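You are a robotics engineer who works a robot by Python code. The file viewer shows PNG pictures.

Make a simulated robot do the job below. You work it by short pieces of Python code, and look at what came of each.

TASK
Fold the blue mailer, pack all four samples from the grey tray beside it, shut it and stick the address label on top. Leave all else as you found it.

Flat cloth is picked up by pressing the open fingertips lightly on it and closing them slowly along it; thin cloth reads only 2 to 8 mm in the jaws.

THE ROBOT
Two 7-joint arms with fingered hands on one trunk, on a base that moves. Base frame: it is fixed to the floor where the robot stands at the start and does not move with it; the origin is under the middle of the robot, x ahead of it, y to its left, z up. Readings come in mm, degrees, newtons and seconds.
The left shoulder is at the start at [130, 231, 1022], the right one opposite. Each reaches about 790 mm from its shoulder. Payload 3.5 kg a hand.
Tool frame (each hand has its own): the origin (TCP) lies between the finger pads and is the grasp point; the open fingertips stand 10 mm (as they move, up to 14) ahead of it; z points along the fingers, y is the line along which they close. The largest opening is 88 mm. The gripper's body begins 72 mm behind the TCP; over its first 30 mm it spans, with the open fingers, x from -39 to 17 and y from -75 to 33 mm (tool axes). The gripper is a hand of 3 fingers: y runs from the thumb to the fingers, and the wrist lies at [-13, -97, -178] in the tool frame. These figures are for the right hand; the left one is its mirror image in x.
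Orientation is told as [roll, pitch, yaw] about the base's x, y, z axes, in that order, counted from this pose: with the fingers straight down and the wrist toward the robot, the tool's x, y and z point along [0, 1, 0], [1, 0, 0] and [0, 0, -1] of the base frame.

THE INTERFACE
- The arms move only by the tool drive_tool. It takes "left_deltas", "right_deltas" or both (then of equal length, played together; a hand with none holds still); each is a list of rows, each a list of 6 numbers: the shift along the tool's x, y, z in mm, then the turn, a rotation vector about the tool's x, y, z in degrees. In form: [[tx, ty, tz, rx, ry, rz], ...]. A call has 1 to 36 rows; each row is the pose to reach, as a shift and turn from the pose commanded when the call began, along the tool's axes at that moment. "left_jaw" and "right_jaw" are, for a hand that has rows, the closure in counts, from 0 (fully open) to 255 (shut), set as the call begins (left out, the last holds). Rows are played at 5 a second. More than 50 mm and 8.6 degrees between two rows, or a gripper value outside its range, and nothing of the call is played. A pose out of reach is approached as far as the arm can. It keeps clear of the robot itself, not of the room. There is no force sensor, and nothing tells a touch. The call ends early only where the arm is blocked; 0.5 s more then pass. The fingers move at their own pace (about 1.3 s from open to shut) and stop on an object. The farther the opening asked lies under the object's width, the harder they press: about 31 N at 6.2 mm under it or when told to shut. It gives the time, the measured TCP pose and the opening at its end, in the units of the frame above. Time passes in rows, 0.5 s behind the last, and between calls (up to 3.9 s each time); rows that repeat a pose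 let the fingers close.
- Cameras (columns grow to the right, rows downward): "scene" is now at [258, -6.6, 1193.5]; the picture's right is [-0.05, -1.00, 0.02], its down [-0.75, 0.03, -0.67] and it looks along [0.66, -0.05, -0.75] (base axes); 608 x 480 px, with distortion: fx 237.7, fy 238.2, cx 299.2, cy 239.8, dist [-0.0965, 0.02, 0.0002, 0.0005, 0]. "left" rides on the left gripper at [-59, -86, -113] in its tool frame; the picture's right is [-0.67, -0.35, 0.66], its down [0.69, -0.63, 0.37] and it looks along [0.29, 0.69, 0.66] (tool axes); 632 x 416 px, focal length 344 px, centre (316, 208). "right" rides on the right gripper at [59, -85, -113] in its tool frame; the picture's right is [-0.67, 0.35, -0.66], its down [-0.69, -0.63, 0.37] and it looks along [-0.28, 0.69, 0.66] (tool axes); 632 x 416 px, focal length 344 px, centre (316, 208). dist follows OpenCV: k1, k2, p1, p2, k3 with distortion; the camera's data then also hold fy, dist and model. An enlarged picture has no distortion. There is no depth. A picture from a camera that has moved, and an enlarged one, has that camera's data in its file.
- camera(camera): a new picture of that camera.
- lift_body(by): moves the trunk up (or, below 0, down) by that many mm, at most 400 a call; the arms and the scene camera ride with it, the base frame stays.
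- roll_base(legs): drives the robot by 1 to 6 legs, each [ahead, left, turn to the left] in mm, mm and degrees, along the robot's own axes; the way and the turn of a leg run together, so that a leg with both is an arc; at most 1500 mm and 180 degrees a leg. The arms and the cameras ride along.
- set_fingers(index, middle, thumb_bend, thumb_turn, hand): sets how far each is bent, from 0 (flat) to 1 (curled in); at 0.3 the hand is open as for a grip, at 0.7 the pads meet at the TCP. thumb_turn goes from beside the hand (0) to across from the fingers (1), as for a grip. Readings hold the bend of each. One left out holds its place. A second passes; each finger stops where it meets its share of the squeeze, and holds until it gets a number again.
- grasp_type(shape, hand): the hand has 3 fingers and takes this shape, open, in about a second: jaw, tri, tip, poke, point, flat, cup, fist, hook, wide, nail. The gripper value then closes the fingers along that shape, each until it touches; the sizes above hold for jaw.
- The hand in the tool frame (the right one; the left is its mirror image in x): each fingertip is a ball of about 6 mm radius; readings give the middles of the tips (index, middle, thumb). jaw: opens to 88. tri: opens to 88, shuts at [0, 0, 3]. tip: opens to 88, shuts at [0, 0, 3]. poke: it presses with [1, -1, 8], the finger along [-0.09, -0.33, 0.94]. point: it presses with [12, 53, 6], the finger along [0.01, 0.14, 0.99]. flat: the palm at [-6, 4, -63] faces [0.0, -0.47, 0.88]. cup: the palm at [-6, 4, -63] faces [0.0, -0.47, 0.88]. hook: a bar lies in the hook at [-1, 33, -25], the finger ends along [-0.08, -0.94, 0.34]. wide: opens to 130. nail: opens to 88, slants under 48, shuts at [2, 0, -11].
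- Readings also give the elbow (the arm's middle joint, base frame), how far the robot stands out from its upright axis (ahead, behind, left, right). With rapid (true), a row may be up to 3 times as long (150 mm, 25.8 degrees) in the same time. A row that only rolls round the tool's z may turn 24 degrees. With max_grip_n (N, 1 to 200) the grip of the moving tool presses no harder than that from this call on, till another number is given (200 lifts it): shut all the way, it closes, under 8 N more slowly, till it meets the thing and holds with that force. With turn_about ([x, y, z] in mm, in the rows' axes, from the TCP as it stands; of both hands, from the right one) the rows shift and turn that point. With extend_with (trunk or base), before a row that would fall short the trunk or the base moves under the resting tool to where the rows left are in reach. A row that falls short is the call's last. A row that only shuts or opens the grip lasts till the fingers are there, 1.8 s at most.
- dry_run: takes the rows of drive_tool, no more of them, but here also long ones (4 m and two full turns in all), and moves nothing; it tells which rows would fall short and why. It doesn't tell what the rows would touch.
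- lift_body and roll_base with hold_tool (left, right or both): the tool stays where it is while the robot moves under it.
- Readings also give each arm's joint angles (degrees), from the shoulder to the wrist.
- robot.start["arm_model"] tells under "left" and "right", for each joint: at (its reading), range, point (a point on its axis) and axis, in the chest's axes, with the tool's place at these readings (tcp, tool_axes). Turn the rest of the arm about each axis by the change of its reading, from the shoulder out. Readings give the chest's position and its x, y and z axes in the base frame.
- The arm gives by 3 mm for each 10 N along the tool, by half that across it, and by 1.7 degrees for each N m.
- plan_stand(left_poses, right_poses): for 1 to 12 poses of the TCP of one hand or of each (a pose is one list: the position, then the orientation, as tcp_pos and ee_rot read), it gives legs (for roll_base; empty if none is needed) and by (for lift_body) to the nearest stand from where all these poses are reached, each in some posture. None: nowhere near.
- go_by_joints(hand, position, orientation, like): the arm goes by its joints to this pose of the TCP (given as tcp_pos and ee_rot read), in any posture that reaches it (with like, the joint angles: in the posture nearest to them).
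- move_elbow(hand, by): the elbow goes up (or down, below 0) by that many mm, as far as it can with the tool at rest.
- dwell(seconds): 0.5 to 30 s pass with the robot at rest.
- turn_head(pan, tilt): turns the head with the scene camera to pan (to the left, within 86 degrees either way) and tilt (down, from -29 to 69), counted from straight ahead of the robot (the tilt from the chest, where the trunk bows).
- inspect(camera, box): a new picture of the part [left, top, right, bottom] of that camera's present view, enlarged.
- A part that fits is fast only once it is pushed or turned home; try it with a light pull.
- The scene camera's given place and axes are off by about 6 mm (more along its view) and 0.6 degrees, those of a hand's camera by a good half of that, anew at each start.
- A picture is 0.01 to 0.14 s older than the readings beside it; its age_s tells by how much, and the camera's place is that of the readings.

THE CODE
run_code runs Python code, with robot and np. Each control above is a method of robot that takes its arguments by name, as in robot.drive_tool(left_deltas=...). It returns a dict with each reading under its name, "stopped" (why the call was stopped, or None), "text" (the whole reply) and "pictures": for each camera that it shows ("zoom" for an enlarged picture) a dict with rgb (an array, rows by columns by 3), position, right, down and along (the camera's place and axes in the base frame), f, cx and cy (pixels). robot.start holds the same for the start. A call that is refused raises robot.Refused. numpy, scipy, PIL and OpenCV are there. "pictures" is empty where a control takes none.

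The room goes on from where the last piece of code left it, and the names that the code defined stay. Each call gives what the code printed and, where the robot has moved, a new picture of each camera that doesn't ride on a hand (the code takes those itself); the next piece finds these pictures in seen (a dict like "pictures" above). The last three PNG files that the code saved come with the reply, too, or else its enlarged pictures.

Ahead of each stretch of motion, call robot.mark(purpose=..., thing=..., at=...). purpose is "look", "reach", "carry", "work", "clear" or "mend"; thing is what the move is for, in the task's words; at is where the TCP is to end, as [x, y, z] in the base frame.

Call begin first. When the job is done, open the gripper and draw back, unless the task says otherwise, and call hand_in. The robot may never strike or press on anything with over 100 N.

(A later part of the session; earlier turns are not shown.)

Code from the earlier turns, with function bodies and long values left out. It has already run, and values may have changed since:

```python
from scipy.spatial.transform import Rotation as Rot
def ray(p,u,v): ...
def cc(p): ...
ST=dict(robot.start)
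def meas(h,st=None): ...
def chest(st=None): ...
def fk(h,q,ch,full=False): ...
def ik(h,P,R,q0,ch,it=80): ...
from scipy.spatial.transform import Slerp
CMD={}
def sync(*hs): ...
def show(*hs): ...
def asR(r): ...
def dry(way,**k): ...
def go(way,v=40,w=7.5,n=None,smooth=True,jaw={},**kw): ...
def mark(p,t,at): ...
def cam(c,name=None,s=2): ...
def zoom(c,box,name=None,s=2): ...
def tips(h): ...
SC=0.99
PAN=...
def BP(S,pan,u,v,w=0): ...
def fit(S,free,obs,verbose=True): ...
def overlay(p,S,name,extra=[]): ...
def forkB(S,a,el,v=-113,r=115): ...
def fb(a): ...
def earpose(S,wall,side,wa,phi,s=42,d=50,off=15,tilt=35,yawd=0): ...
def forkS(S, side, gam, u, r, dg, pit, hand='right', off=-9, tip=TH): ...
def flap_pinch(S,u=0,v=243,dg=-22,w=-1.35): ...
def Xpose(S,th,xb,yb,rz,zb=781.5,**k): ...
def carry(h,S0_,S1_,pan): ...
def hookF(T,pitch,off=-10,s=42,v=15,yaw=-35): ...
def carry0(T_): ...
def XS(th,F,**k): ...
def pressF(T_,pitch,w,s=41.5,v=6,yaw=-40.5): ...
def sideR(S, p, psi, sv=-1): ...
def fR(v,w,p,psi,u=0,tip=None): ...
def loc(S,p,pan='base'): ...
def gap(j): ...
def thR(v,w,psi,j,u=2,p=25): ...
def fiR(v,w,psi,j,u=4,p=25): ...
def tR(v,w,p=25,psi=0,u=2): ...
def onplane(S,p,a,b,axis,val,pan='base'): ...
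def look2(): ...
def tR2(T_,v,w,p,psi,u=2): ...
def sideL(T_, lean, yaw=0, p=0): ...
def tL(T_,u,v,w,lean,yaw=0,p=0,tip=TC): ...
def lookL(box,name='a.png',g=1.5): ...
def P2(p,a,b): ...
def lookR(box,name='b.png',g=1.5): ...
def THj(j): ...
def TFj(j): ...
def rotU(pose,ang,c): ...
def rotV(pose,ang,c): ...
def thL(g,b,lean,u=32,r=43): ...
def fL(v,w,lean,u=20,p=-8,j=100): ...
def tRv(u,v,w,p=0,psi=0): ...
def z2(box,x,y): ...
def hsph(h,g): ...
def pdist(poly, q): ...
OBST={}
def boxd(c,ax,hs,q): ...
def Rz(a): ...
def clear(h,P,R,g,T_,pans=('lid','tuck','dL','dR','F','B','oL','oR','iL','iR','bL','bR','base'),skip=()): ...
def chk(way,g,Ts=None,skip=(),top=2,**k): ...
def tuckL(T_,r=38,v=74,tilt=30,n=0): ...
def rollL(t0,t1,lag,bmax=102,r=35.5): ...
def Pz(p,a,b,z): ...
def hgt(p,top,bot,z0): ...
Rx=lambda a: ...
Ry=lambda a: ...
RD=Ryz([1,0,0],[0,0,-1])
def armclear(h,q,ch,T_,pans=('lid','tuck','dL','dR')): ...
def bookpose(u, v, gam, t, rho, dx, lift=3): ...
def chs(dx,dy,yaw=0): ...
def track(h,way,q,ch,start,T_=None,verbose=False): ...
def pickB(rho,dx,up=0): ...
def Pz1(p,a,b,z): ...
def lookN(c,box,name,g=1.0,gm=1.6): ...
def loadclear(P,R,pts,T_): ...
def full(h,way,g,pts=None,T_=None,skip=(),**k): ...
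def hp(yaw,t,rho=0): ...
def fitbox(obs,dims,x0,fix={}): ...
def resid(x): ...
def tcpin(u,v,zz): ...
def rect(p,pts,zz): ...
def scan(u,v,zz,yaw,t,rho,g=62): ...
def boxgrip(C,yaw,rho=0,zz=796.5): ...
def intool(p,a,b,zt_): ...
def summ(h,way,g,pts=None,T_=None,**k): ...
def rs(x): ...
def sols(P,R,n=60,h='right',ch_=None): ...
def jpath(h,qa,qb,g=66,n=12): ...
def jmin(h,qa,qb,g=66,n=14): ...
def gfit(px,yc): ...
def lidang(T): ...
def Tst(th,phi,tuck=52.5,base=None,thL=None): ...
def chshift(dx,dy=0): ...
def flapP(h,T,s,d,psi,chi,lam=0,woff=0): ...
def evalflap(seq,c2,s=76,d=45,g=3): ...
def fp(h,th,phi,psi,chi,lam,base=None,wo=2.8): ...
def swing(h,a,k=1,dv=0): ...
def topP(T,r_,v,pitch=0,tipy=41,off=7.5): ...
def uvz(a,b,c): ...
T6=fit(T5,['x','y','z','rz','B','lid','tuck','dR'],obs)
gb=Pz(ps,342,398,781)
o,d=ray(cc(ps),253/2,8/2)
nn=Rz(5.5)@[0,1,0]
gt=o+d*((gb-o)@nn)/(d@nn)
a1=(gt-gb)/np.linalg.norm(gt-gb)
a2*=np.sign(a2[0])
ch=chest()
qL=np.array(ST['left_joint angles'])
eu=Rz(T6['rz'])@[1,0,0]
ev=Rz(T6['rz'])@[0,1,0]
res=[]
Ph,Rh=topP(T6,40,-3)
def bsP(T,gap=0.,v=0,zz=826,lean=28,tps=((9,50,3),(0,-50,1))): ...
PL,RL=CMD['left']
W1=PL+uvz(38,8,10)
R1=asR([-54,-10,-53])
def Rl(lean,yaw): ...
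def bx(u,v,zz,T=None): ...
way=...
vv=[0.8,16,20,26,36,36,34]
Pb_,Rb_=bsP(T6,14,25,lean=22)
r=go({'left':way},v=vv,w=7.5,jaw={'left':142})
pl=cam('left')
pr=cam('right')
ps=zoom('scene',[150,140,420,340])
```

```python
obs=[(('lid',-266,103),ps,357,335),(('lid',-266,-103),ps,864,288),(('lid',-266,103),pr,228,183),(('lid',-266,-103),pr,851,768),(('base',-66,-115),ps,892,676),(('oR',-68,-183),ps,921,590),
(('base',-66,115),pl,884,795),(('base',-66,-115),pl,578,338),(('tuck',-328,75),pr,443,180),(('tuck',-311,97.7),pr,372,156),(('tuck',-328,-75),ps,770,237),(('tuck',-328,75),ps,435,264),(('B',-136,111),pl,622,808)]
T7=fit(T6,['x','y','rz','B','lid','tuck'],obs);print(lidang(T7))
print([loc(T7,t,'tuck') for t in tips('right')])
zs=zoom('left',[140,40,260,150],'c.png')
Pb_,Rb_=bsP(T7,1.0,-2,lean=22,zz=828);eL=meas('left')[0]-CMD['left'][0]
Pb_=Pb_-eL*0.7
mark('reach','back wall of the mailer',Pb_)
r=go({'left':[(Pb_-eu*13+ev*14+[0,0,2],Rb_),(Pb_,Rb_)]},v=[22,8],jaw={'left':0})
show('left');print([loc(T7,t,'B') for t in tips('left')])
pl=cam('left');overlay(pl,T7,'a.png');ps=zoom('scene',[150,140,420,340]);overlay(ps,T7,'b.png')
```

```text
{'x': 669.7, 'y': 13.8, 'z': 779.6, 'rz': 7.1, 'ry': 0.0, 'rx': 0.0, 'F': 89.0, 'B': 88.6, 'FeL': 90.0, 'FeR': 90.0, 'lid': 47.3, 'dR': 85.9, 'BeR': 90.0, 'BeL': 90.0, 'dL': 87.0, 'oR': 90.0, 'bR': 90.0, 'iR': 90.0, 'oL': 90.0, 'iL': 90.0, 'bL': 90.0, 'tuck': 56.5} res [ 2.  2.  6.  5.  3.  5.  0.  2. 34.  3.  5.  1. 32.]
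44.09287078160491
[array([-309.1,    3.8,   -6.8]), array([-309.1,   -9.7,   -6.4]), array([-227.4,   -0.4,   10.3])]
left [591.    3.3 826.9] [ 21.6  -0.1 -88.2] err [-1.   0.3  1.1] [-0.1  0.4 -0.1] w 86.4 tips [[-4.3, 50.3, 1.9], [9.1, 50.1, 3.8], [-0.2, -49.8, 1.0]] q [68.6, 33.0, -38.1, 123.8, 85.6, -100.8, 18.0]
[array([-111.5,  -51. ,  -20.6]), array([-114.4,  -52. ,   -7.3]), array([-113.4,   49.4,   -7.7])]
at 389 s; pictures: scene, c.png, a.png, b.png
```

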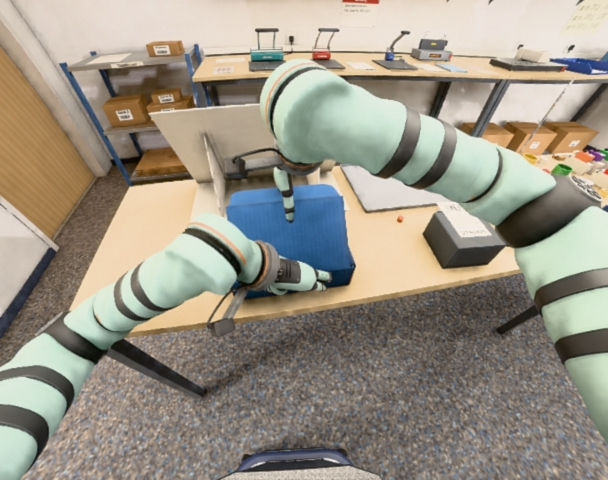

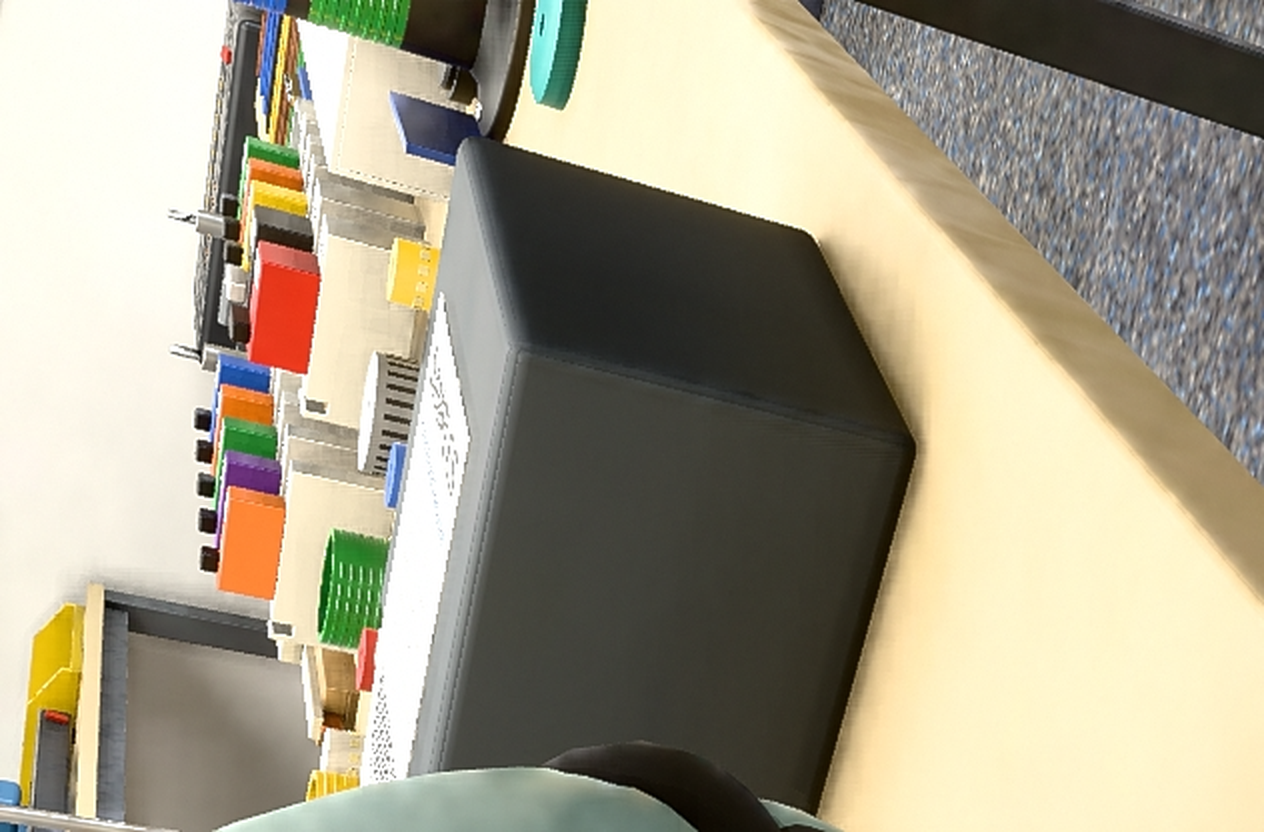

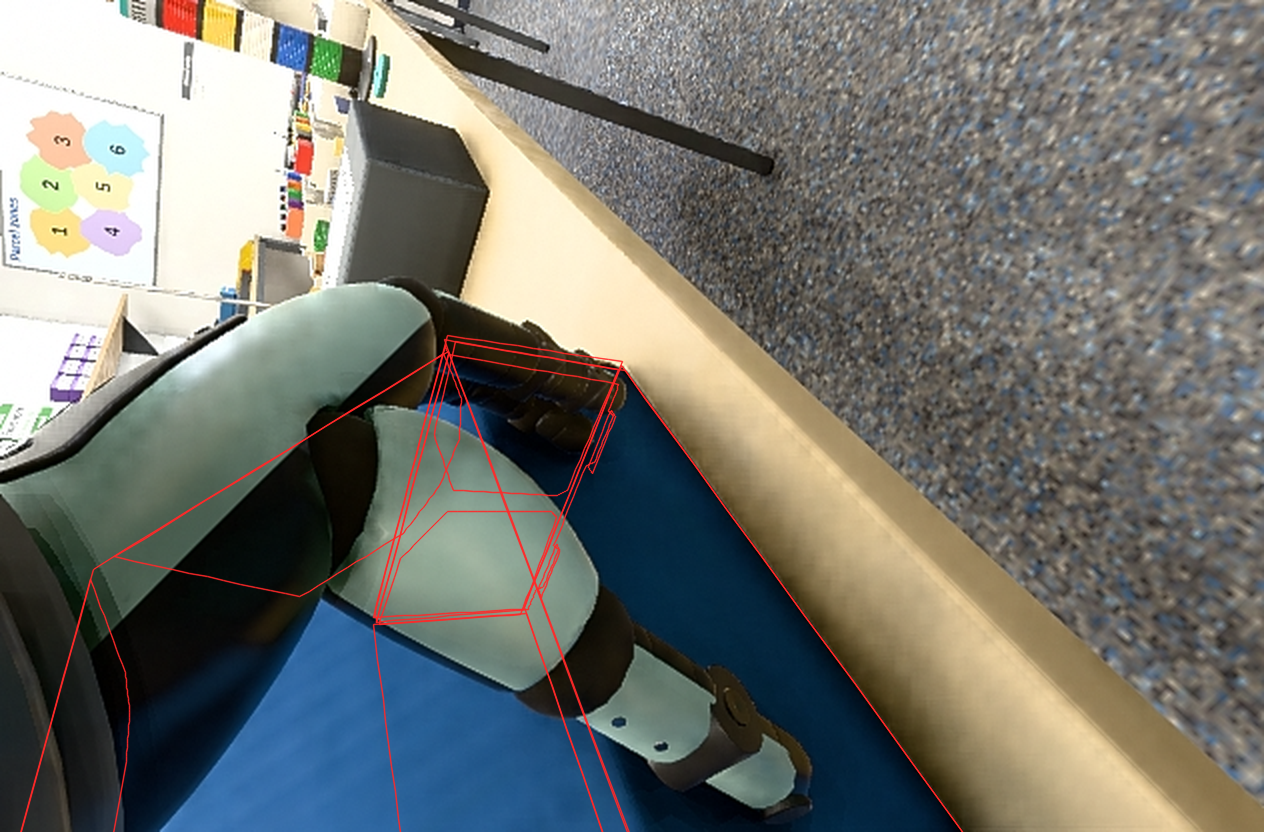

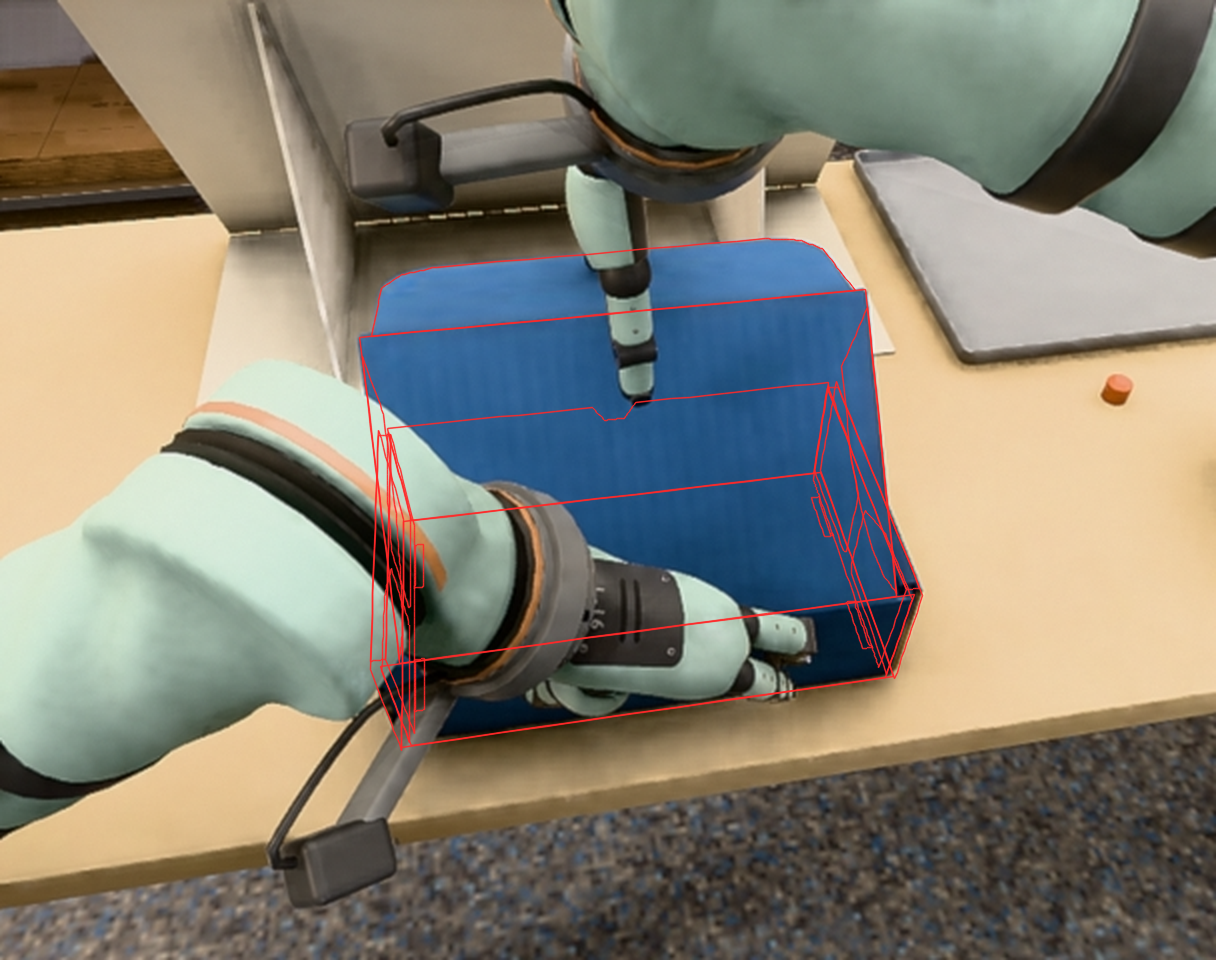

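```python
eu=Rz(T7['rz'])@[1,0,0];ev=Rz(T7['rz'])@[0,1,0]
eR=meas('right')[0]-CMD['right'][0];print(eR)
def Tq(phi,tau,T=None): T=dict(T or T7);T['lid']=180-phi-T['B'];T['tuck']=tau;return T
def tk(phi,tau,r_,pitch,T=None,v=-3,off=6.6):
    T=Tq(phi,tau,T);c=BP(T,'tuck',-266.3-r_,v,-off);R=hp(T['rz'],pitch);return c-R@[-1.8,40.4,4]-eR,R
print(tk(44.1,56.5,42.8,0)[0],CMD['right'][0])
st=[(44,72,41.3,0),(43.5,86,40,0),(42.5,99,38.5,0),(40,110,37,0)]
way=[tk(*s_) for s_ in st]
for s_,(P,R) in zip(st,way): print(s_,P.round(1),clear('right',P+eR,R,83,Tq(*s_[:2]),skip=('tip',))[:3])
mark('work','tuck flap of the lid',way[-1][0])
r=go({'right':way},v=7,w=5)
show()
T8=Tq(40,110)
pr=cam('right');overlay(pr,T8,'a.png');ps=zoom('scene',[150,140,420,340]);overlay(ps,T8,'b.png');pl=cam('left');overlay(pl,T8,'c.png')
```

```text
[ 2.3  1.4 -2.1]
[694.5  14.6 941.7] [694.3  14.9 942. ]
(44, 72, 41.3, 0) [691.1  14.2 930.8] [(11, 'tuck', 'dipI'), (13, 'lid', 'th'), (82, 'F', 'dipM')]
(43.5, 86, 40, 0) [686.3  13.6 921.5] [(10, 'lid', 'th'), (10, 'tuck', 'dipI'), (73, 'F', 'dipM')]
(42.5, 99, 38.5, 0) [680.8  12.9 913.6] [(9, 'lid', 'th'), (9, 'tuck', 'dipI'), (65, 'F', 'dipM')]
(40, 110, 37, 0) [676.7  12.4 905.4] [(6, 'tuck', 'dipI'), (9, 'lid', 'th'), (57, 'B', 'th')]
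left [590.7   3.6 827.1] [ 21.7  -0.1 -88.2] err [-1.3  0.6  1.3] [-0.1  0.3 -0.1] w 86.4 tips [[-4.3, 50.3, 1.9], [9.1, 50.5, 2.9], [-1.5, -49.7, 1.1]] q [68.5, 33.0, -38.1, 123.9, 85.5, -100.7, 18.0]
right [680.8  12.1 904.6] [ 0.1 -0.1  7.3] err [ 4.1 -0.3 -0.8] [ 0.1 -0.1  0.2] w 72.4 tips [[5.4, 43.0, 3.2], [-8.6, 42.6, 3.1], [0.1, -42.2, 3.3]] q [101.9, 41.2, -58.6, 106.6, 95.5, -116.0, 113.4]
at 390 s; pictures: scene, a.png, b.png, c.png
```

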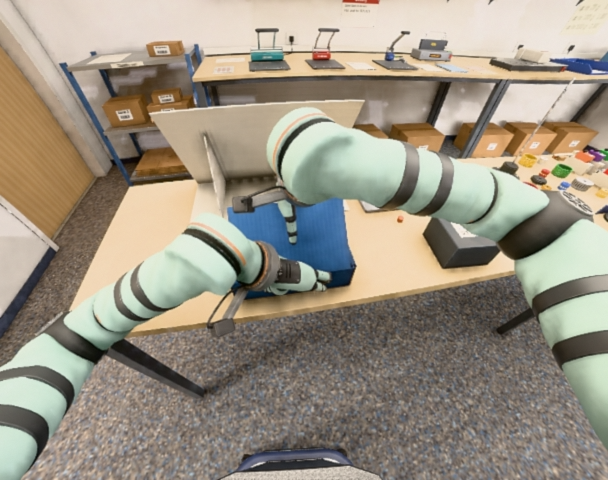

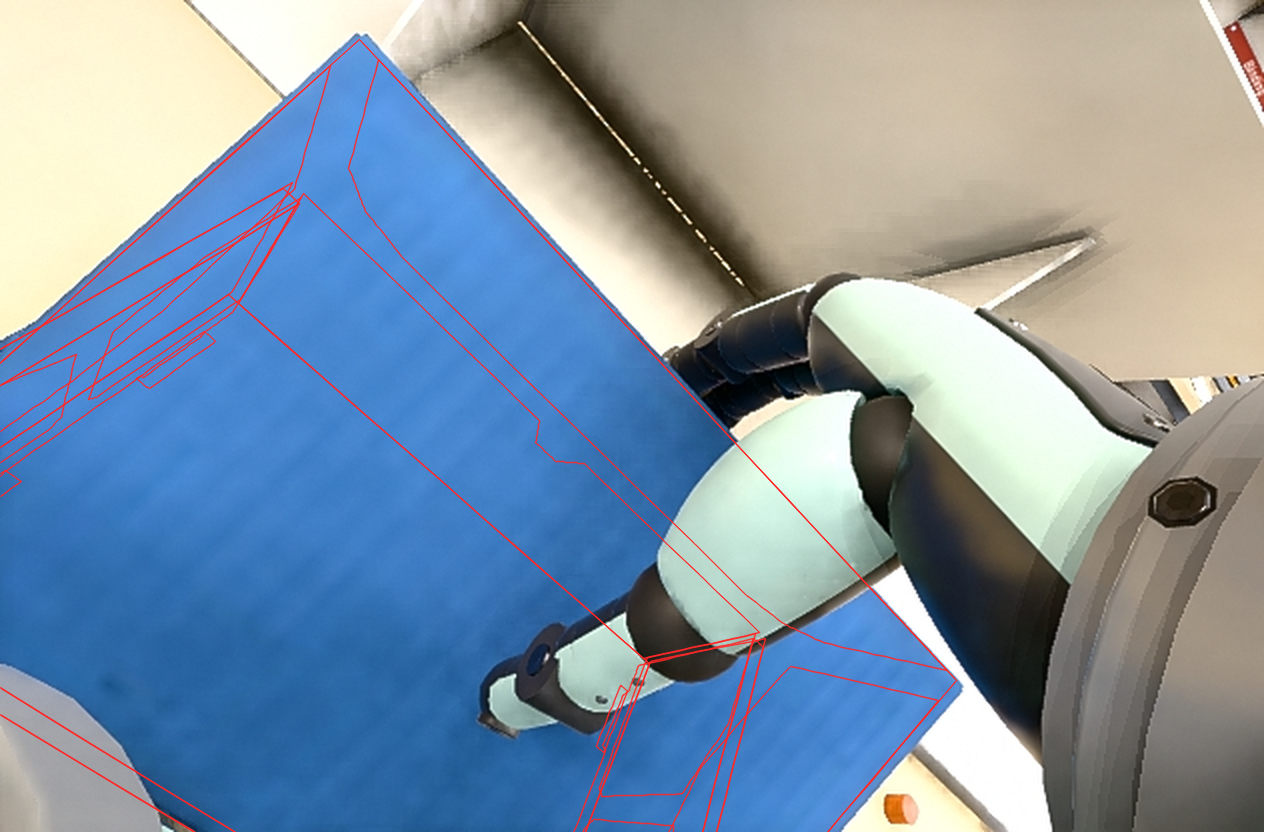

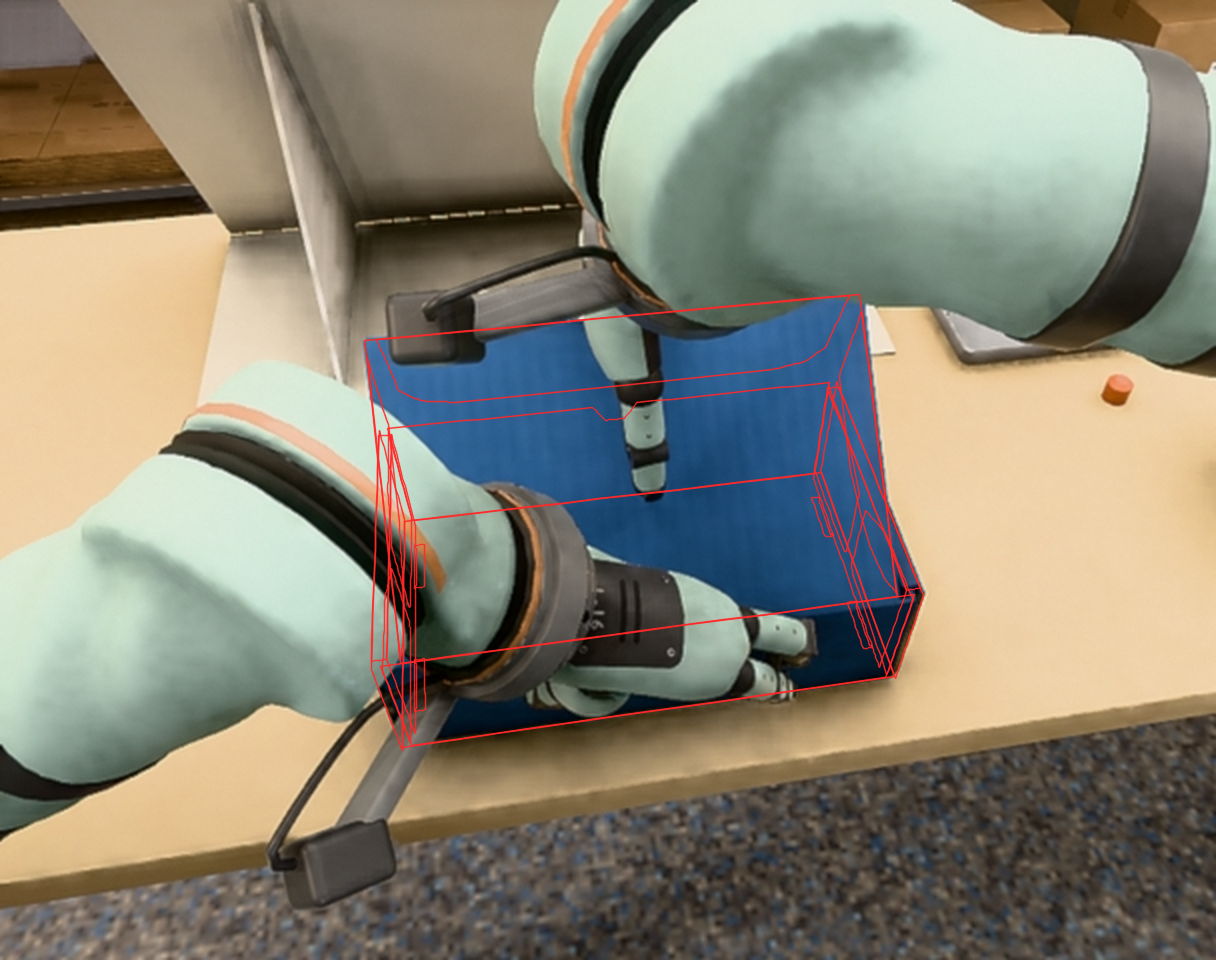

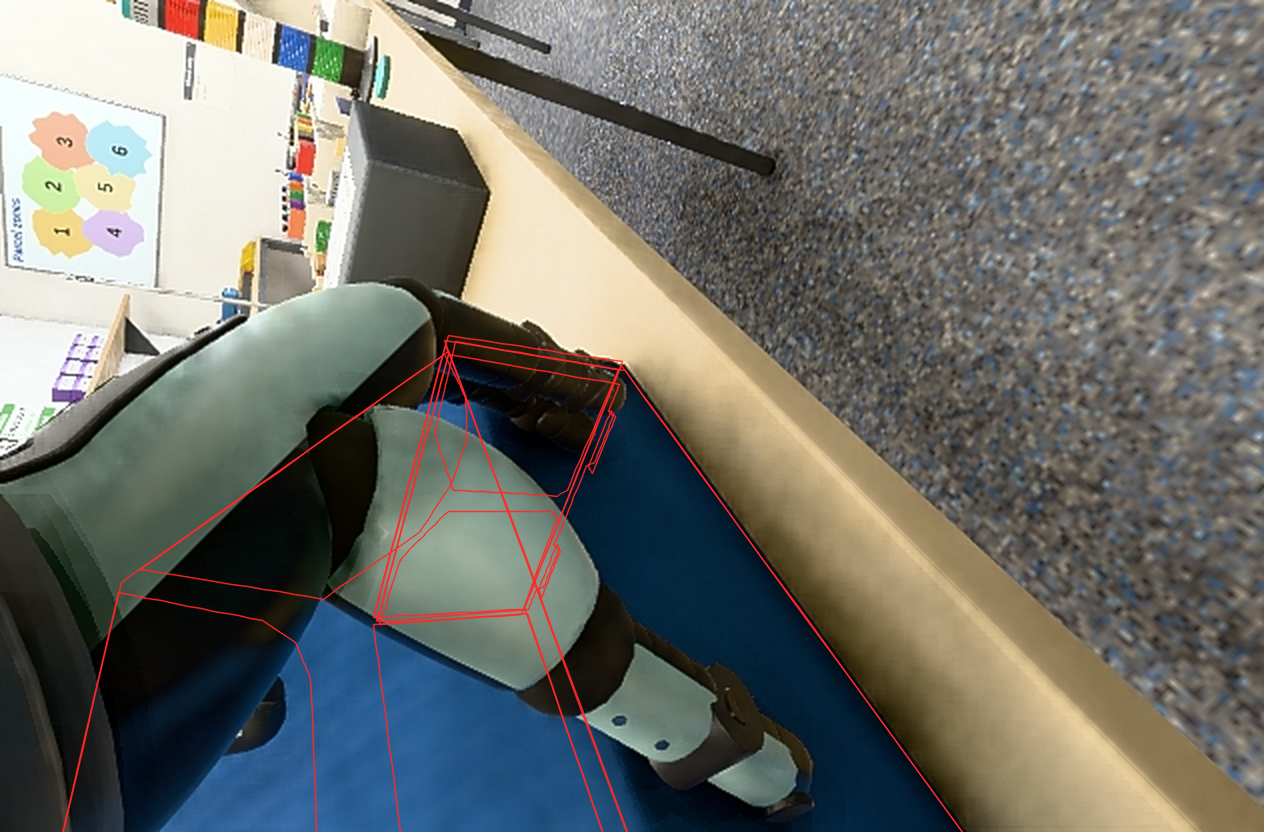

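```python
obs=[(('lid',-266,103,-1.5),ps,364,340),(('lid',-266,103,-1.5),pr,358,33),(('lid',-266,-103,-1.5),pr,962,688),(('base',-66,-115),ps,894,676),(('oR',-68,-183),ps,923,591),(('base',-66,-115),pl,623,363)]
T8=fit(T8,['x','y','rz','lid'],obs);print(lidang(T8))
def tauof(T):
    c=tips('right')[:2].mean(0);l=loc(T,c,'lid');ds=-l[0]-266.3;dw=l[2];rr=np.hypot(ds,dw)*SC
    tau=np.degrees(np.arctan2(dw,ds)+np.arcsin(6.8/rr));r_=np.sqrt(rr**2-6.8**2)
    T=dict(T);T['tuck']=tau;tip=loc(T,BP(T,'tuck',-328,0,-1.5));Ft=loc(T,BP(T,'F',134,40,1.5))
    print('phi',round(lidang(T),1),'tau',round(tau,1),'r',round(r_,1),'tip',tip,'F top inner',Ft,'thumb',loc(T,tips('right')[2],'lid'));return T
T8=tauof(T8);print(PAN['F'][3])
```

```text
{'x': 669.5, 'y': 13.8, 'z': 779.6, 'rz': 6.9, 'ry': 0.0, 'rx': 0.0, 'F': 89.0, 'B': 88.6, 'FeL': 90.0, 'FeR': 90.0, 'lid': 50.7, 'dR': 85.9, 'BeR': 90.0, 'BeL': 90.0, 'dL': 87.0, 'oR': 90.0, 'bR': 90.0, 'iR': 90.0, 'oL': 90.0, 'iL': 90.0, 'bL': 90.0, 'tuck': 110.0} res [1. 1. 1. 1. 5. 3.]
40.67165704050804
phi 40.7 tau 103.2 r 38.6 tip [ 60.1  -0.  100.5] F top inner [66.2 40.  67.5] thumb [-198.8   -3.3  -16.2]
[(66.5, 111), (134.8, 111), (134.8, 11), (125, 5), (125, -5), (134.8, -11), (134.8, -111), (66.5, -111)]
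at 390 s; pictures: none, as the robot has not moved
```

```python
eR=meas('right')[0]-CMD['right'][0]
def tk(phi,tau,r_,pitch,T=None,v=-3,off=6.8):
    T=Tq(phi,tau,T or T8);c=BP(T,'tuck',-266.3-r_,v,-off);R=hp(T['rz'],pitch);return c-R@[-1.6,42.8,3.15]-eR,R
st=[(38.5,108.5,37.8,0),(33,109.5,37.3,0.5),(27,109.5,37,5.5),(22,109,36.8,11)]
way=[tk(*s_) for s_ in st]
for s_,(P,R) in zip(st,way):
    T=Tq(*s_[:2],T8);print(s_,P.round(1),loc(T,P+eR+R@[0,-42.2,3.3],'lid'),loc(T,P+eR+R@[-1.6,42.8,3.15]),loc(T,BP(T,'tuck',-328,0,-1.5)),clear('right',P+eR,R,85,T,skip=('tip','th'))[:2])
mark('work','tuck flap of the lid',way[-1][0])
r=go({'right':way},v=6,w=4)
show()
T9=Tq(22,109,T8)
pr=cam('right');overlay(pr,T9,'a.png');ps=zoom('scene',[150,140,420,340]);overlay(ps,T9,'b.png')
```

```text
(38.5, 108.5, 37.8, 0) [674.9  13.9 899.9] [-193.5   -1.4  -15.3] [ 52.8  -3.  117.6] [55.9 -0.  93.3] [(5, 'tuck', 'dipI'), (11, 'lid', 'prI')]
(33, 109.5, 37.3, 0.5) [678.2  14.3 888.8] [-188.6   -1.4   -9.8] [ 56.  -3. 106.] [56.6 -0.  81. ] [(4, 'tuck', 'dipI'), (7, 'lid', 'prI')]
(27, 109.5, 37, 5.5) [681.6  14.7 879.7] [-187.9   -1.4   -8.9] [59.1 -3.  93.1] [57.  -0.  67.9] [(3, 'tuck', 'dipM'), (7, 'lid', 'prM')]
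(22, 109, 36.8, 11) [684.3  15.  873. ] [-188.7   -1.4   -9.6] [60.9 -3.  82.2] [56.9  0.  57.1] [(4, 'tuck', 'dipI'), (8, 'lid', 'prI')]
left [590.6   3.4 826.7] [ 21.6   0.  -88.3] err [-1.4  0.4  0.9] [-0.   0.4 -0.2] w 80.9 tips [[-4.3, 50.3, 1.9], [9.1, 50.5, 2.9], [0.6, -50.2, 1.8]] q [68.5, 33.0, -38.1, 123.8, 85.6, -100.7, 17.8]
right [687.2  15.  871.7] [-0.1 11.1  7. ] err [ 2.9 -0.  -1.3] [-0.1  0.1  0.1] w 69.8 tips [[5.5, 40.9, 4.2], [-10.0, 40.8, 3.2], [-0.3, -43.1, 2.6]] q [100.8, 37.6, -59.5, 95.8, 102.1, -114.7, 106.8]
at 393 s; pictures: scene, a.png, b.png
```

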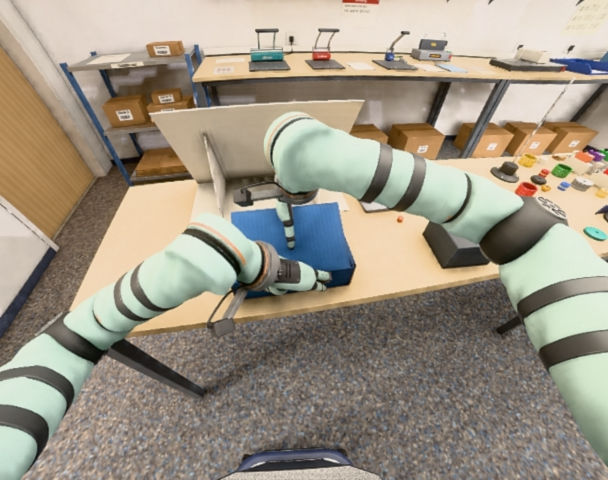

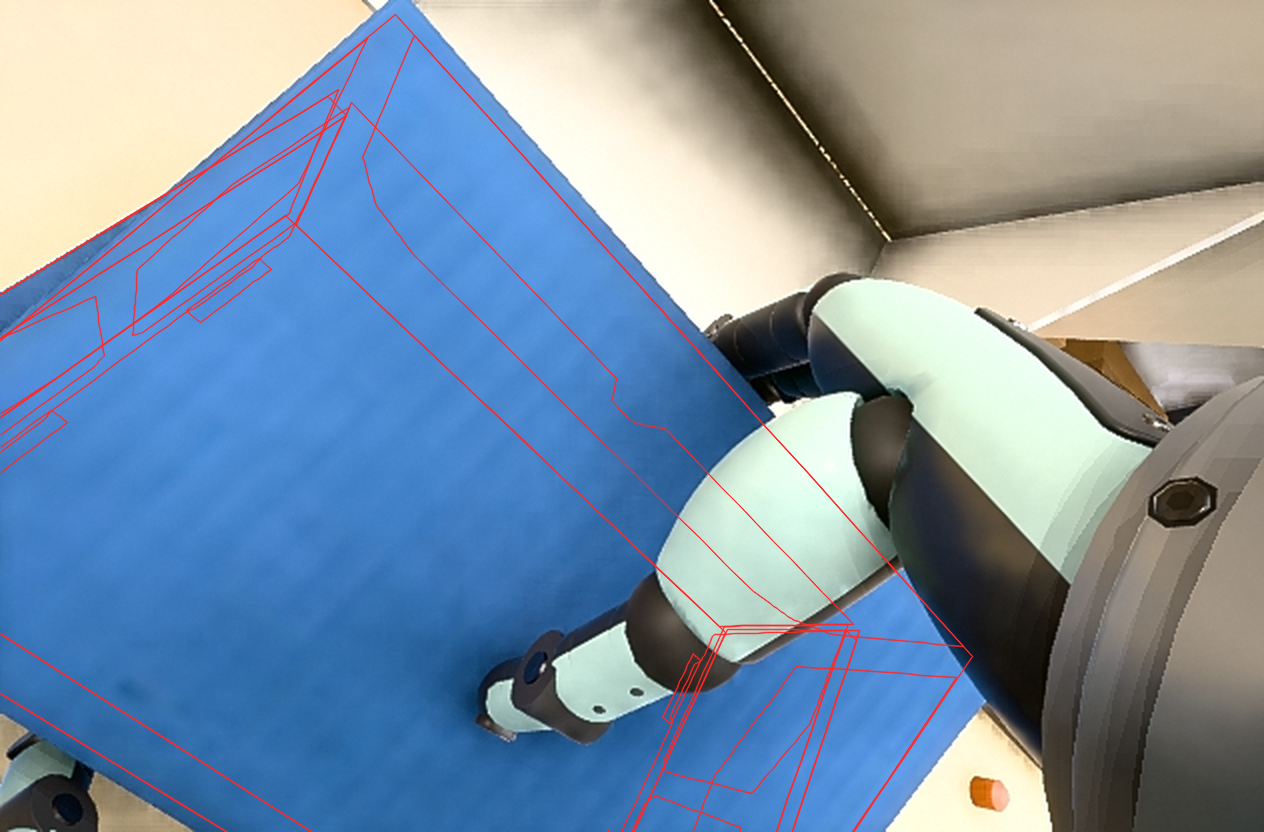

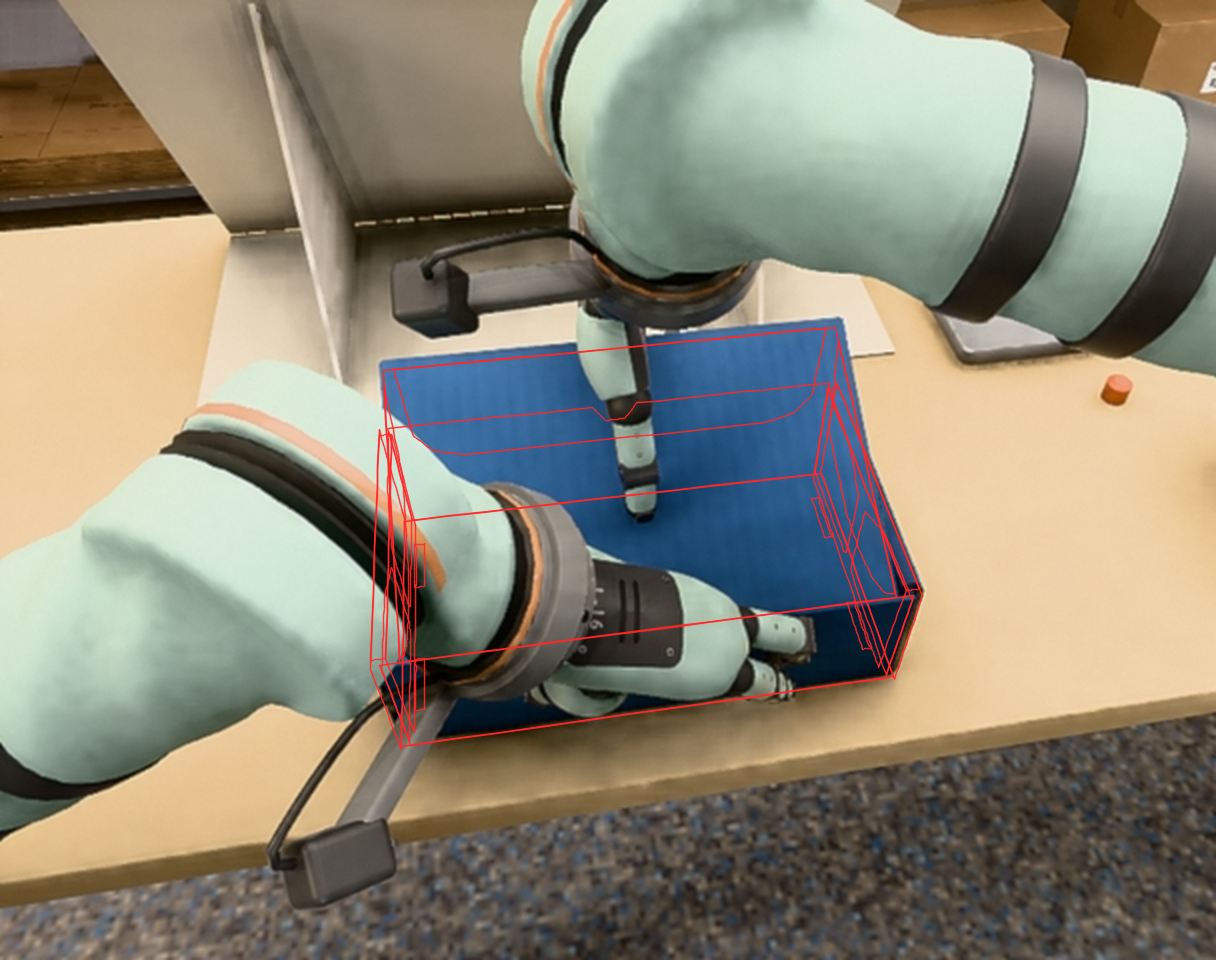

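```python
obs=[(('lid',-266,103,-1.5),ps,380,361),(('lid',-266,-103,-1.5),ps,843,317),(('base',-66,-115),ps,894,676),(('oR',-68,-183),ps,923,591),(('base',-66,-115),pl,623,363)]
T9=fit(T9,['x','y','rz','lid'],obs)
T9=tauof(T9);print([loc(T9,t) for t in tips('right')])
overlay(pr,T9,'a.png')
```

```text
{'x': 669.4, 'y': 13.1, 'z': 779.6, 'rz': 6.9, 'ry': 0.0, 'rx': 0.0, 'F': 89.0, 'B': 88.6, 'FeL': 90.0, 'FeR': 90.0, 'lid': 65.2, 'dR': 85.9, 'BeR': 90.0, 'BeL': 90.0, 'dL': 87.0, 'oR': 90.0, 'bR': 90.0, 'iR': 90.0, 'oL': 90.0, 'iL': 90.0, 'bL': 90.0, 'tuck': 109.0} res [0. 1. 0. 5. 3.]
phi 26.1 tau 112.9 r 45.7 tip [53.4 -0.  65.6] F top inner [66.2 40.  67.5] thumb [-187.8   -0.6   -7. ]
[array([57.8,  5.4, 80.9]), array([ 57.9, -10.3,  82. ]), array([-25.1,  -0.6,  98.9])]
at 393 s; pictures: a.png
```

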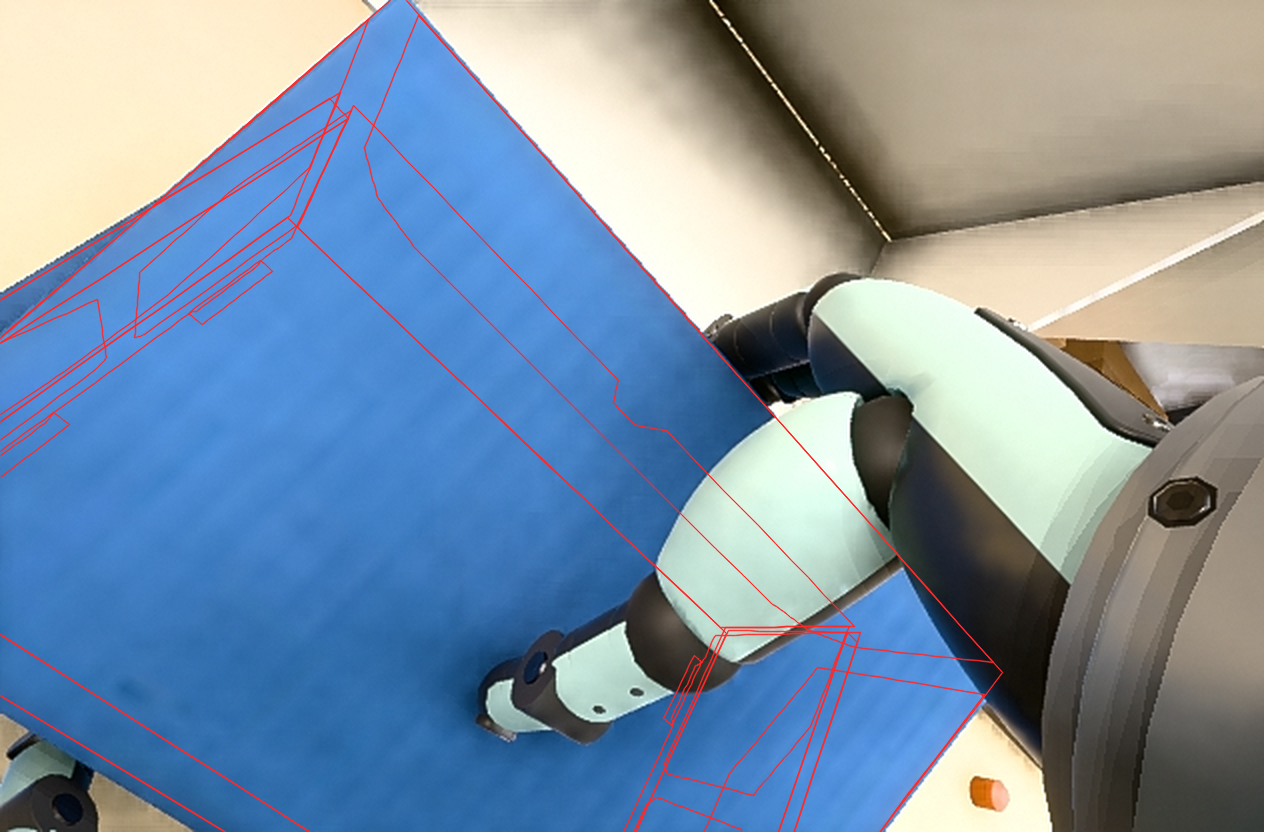

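```python
eR=meas('right')[0]-CMD['right'][0];TH=np.array([-0.3,-43.1,2.6]);FI=np.array([-2.2,40.8,3.7])
def thP(phi,s_,zf,T=None,TH=TH,FI=FI,off=7.0,v=-0.6):
    T=Tq(phi,100,T or T9);c=BP(T,'lid',-136-s_,v,-off);zt=T['z']+zf
    ps_=np.linspace(-40,40,801);err=[abs((c+hp(T['rz'],p_)@(FI-TH))[2]-zt) for p_ in ps_];R=hp(T['rz'],ps_[np.argmin(err)])
    return c-R@TH-eR,R
print(thP(26.1,51.8,80.6)[0],CMD['right'][0])
way=[thP(21,52,80),thP(15,52.5,81)]
for P,R in way: print(P.round(1),loc(T9,P+eR+R@FI))
mark('work','lid of the mailer',thP(0,54,84)[0])
r=go({'right':way},v=3,w=2.2)
show('right')
T10=Tq(15,100,T9)
pr=cam('right');overlay(pr,T10,'a.png');ps=zoom('scene',[150,140,420,340]);overlay(ps,T10,'b.png')
```

```text
[684.3  14.9 872.9] [684.3  15.  873. ]
[687.   15.3 870.7] [61.  -2.5 80.8]
[690.   15.6 869. ] [64.6 -2.5 81.9]
right [691.7  16.5 870.1] [0.1 5.8 6.9] err [1.7 0.9 1.1] [-0.   0.9 -0. ] w 71.5 tips [[5.6, 41.5, 3.6], [-10.1, 41.7, 3.2], [-0.8, -45.4, 2.6]] q [99.0, 37.9, -58.5, 99.3, 95.6, -114.2, 108.2]
at 395 s; pictures: scene, a.png, b.png
```

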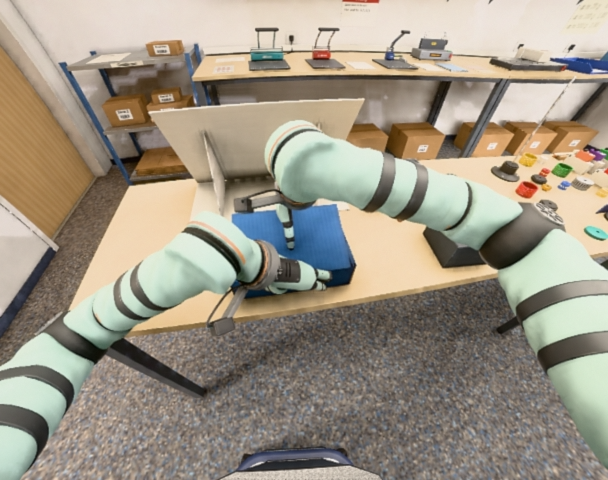

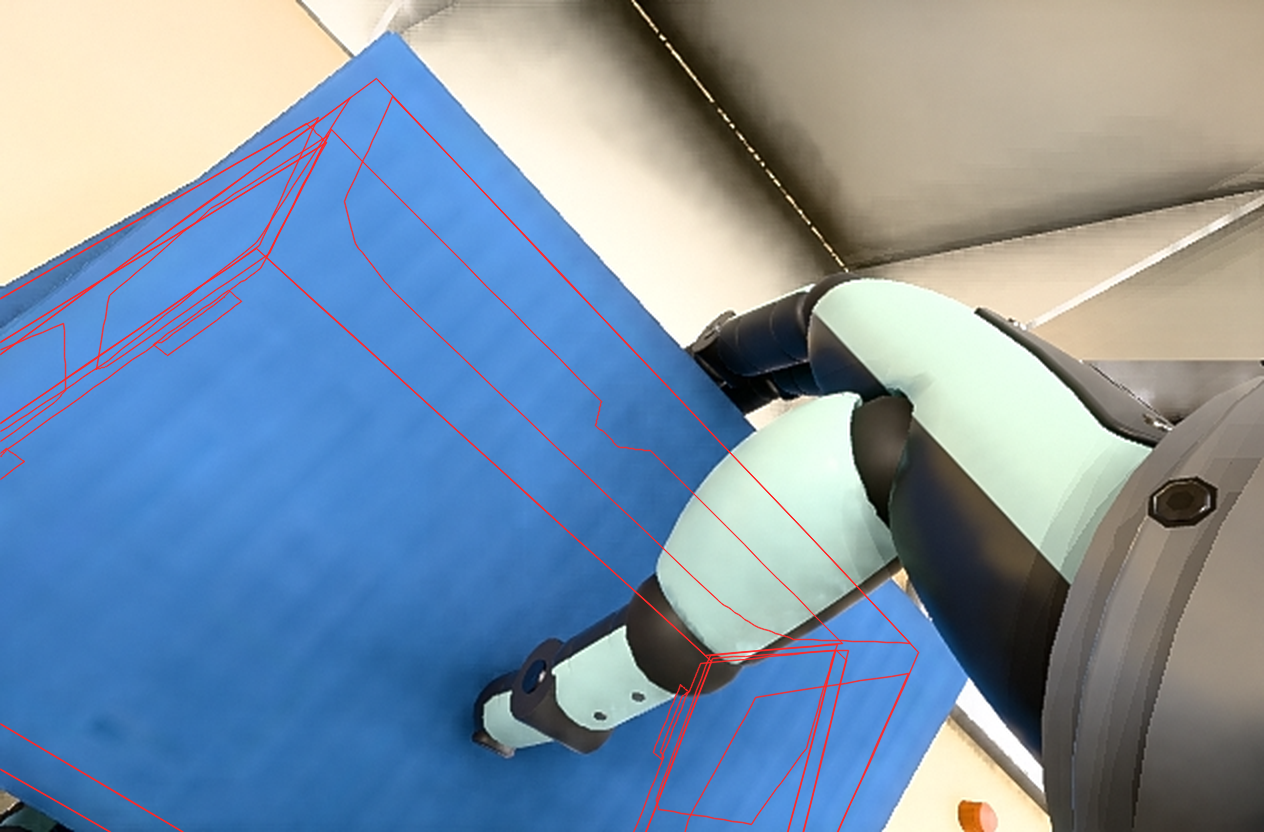

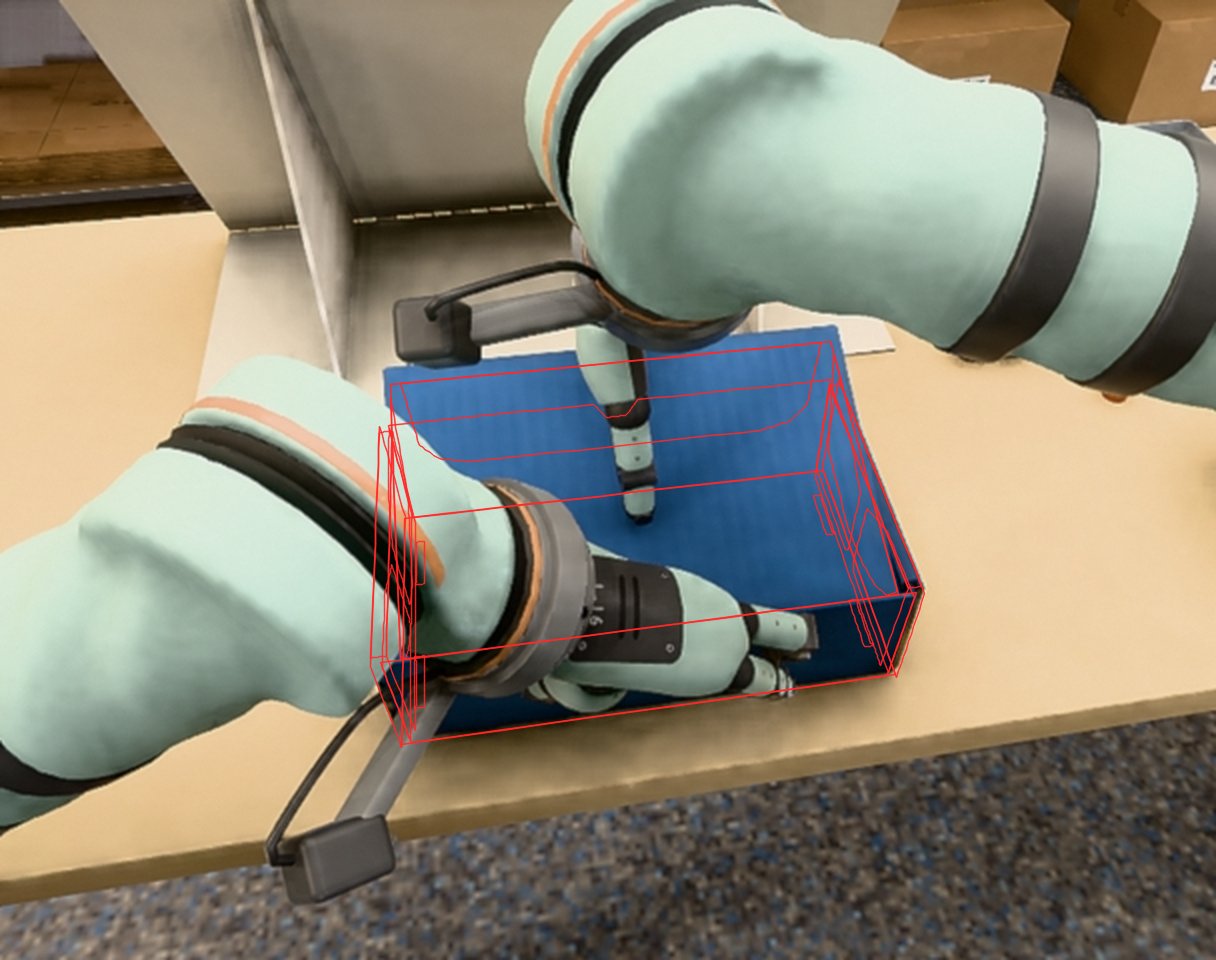

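```python
obs=[(('lid',-266,103,-1.5),ps,384,368),(('lid',-266,-103,-1.5),ps,836,325),(('lid',-266,103,-1.5),pr,390,29),(('base',-66,-115),ps,893,673),(('oR',-68,-183),ps,921,588)]
T10=fit(T10,['x','y','rz','lid'],obs)
T10=tauof(T10);print([loc(T10,t) for t in tips('right')]);show('left')
overlay(pr,T10,'a.png')
```

```text
{'x': 670.7, 'y': 13.9, 'z': 779.6, 'rz': 6.7, 'ry': 0.0, 'rx': 0.0, 'F': 89.0, 'B': 88.6, 'FeL': 90.0, 'FeR': 90.0, 'lid': 69.8, 'dR': 85.9, 'BeR': 90.0, 'BeL': 90.0, 'dL': 87.0, 'oR': 90.0, 'bR': 90.0, 'iR': 90.0, 'oL': 90.0, 'iL': 90.0, 'bL': 90.0, 'tuck': 100.0} res [4. 3. 2. 2. 4.]
phi 21.6 tau 105.9 r 34.4 tip [60.2  0.  56.4] F top inner [66.2 40.  67.5] thumb [-185.7   -0.8   -5.8]
[array([62.7,  5.9, 83.6]), array([63. , -9.9, 84. ]), array([-24.5,  -0.8,  93.5])]
left [591.2   3.4 826.7] [ 21.8   0.  -88.2] err [-0.8  0.4  0.9] [-0.   0.2 -0.1] w 76.3 tips [[-4.3, 50.3, 1.9], [9.1, 50.5, 2.9], [0.0, -44.7, 1.5]] q [68.8, 33.0, -38.0, 123.8, 85.7, -100.8, 18.1]
at 395 s; pictures: a.png
```

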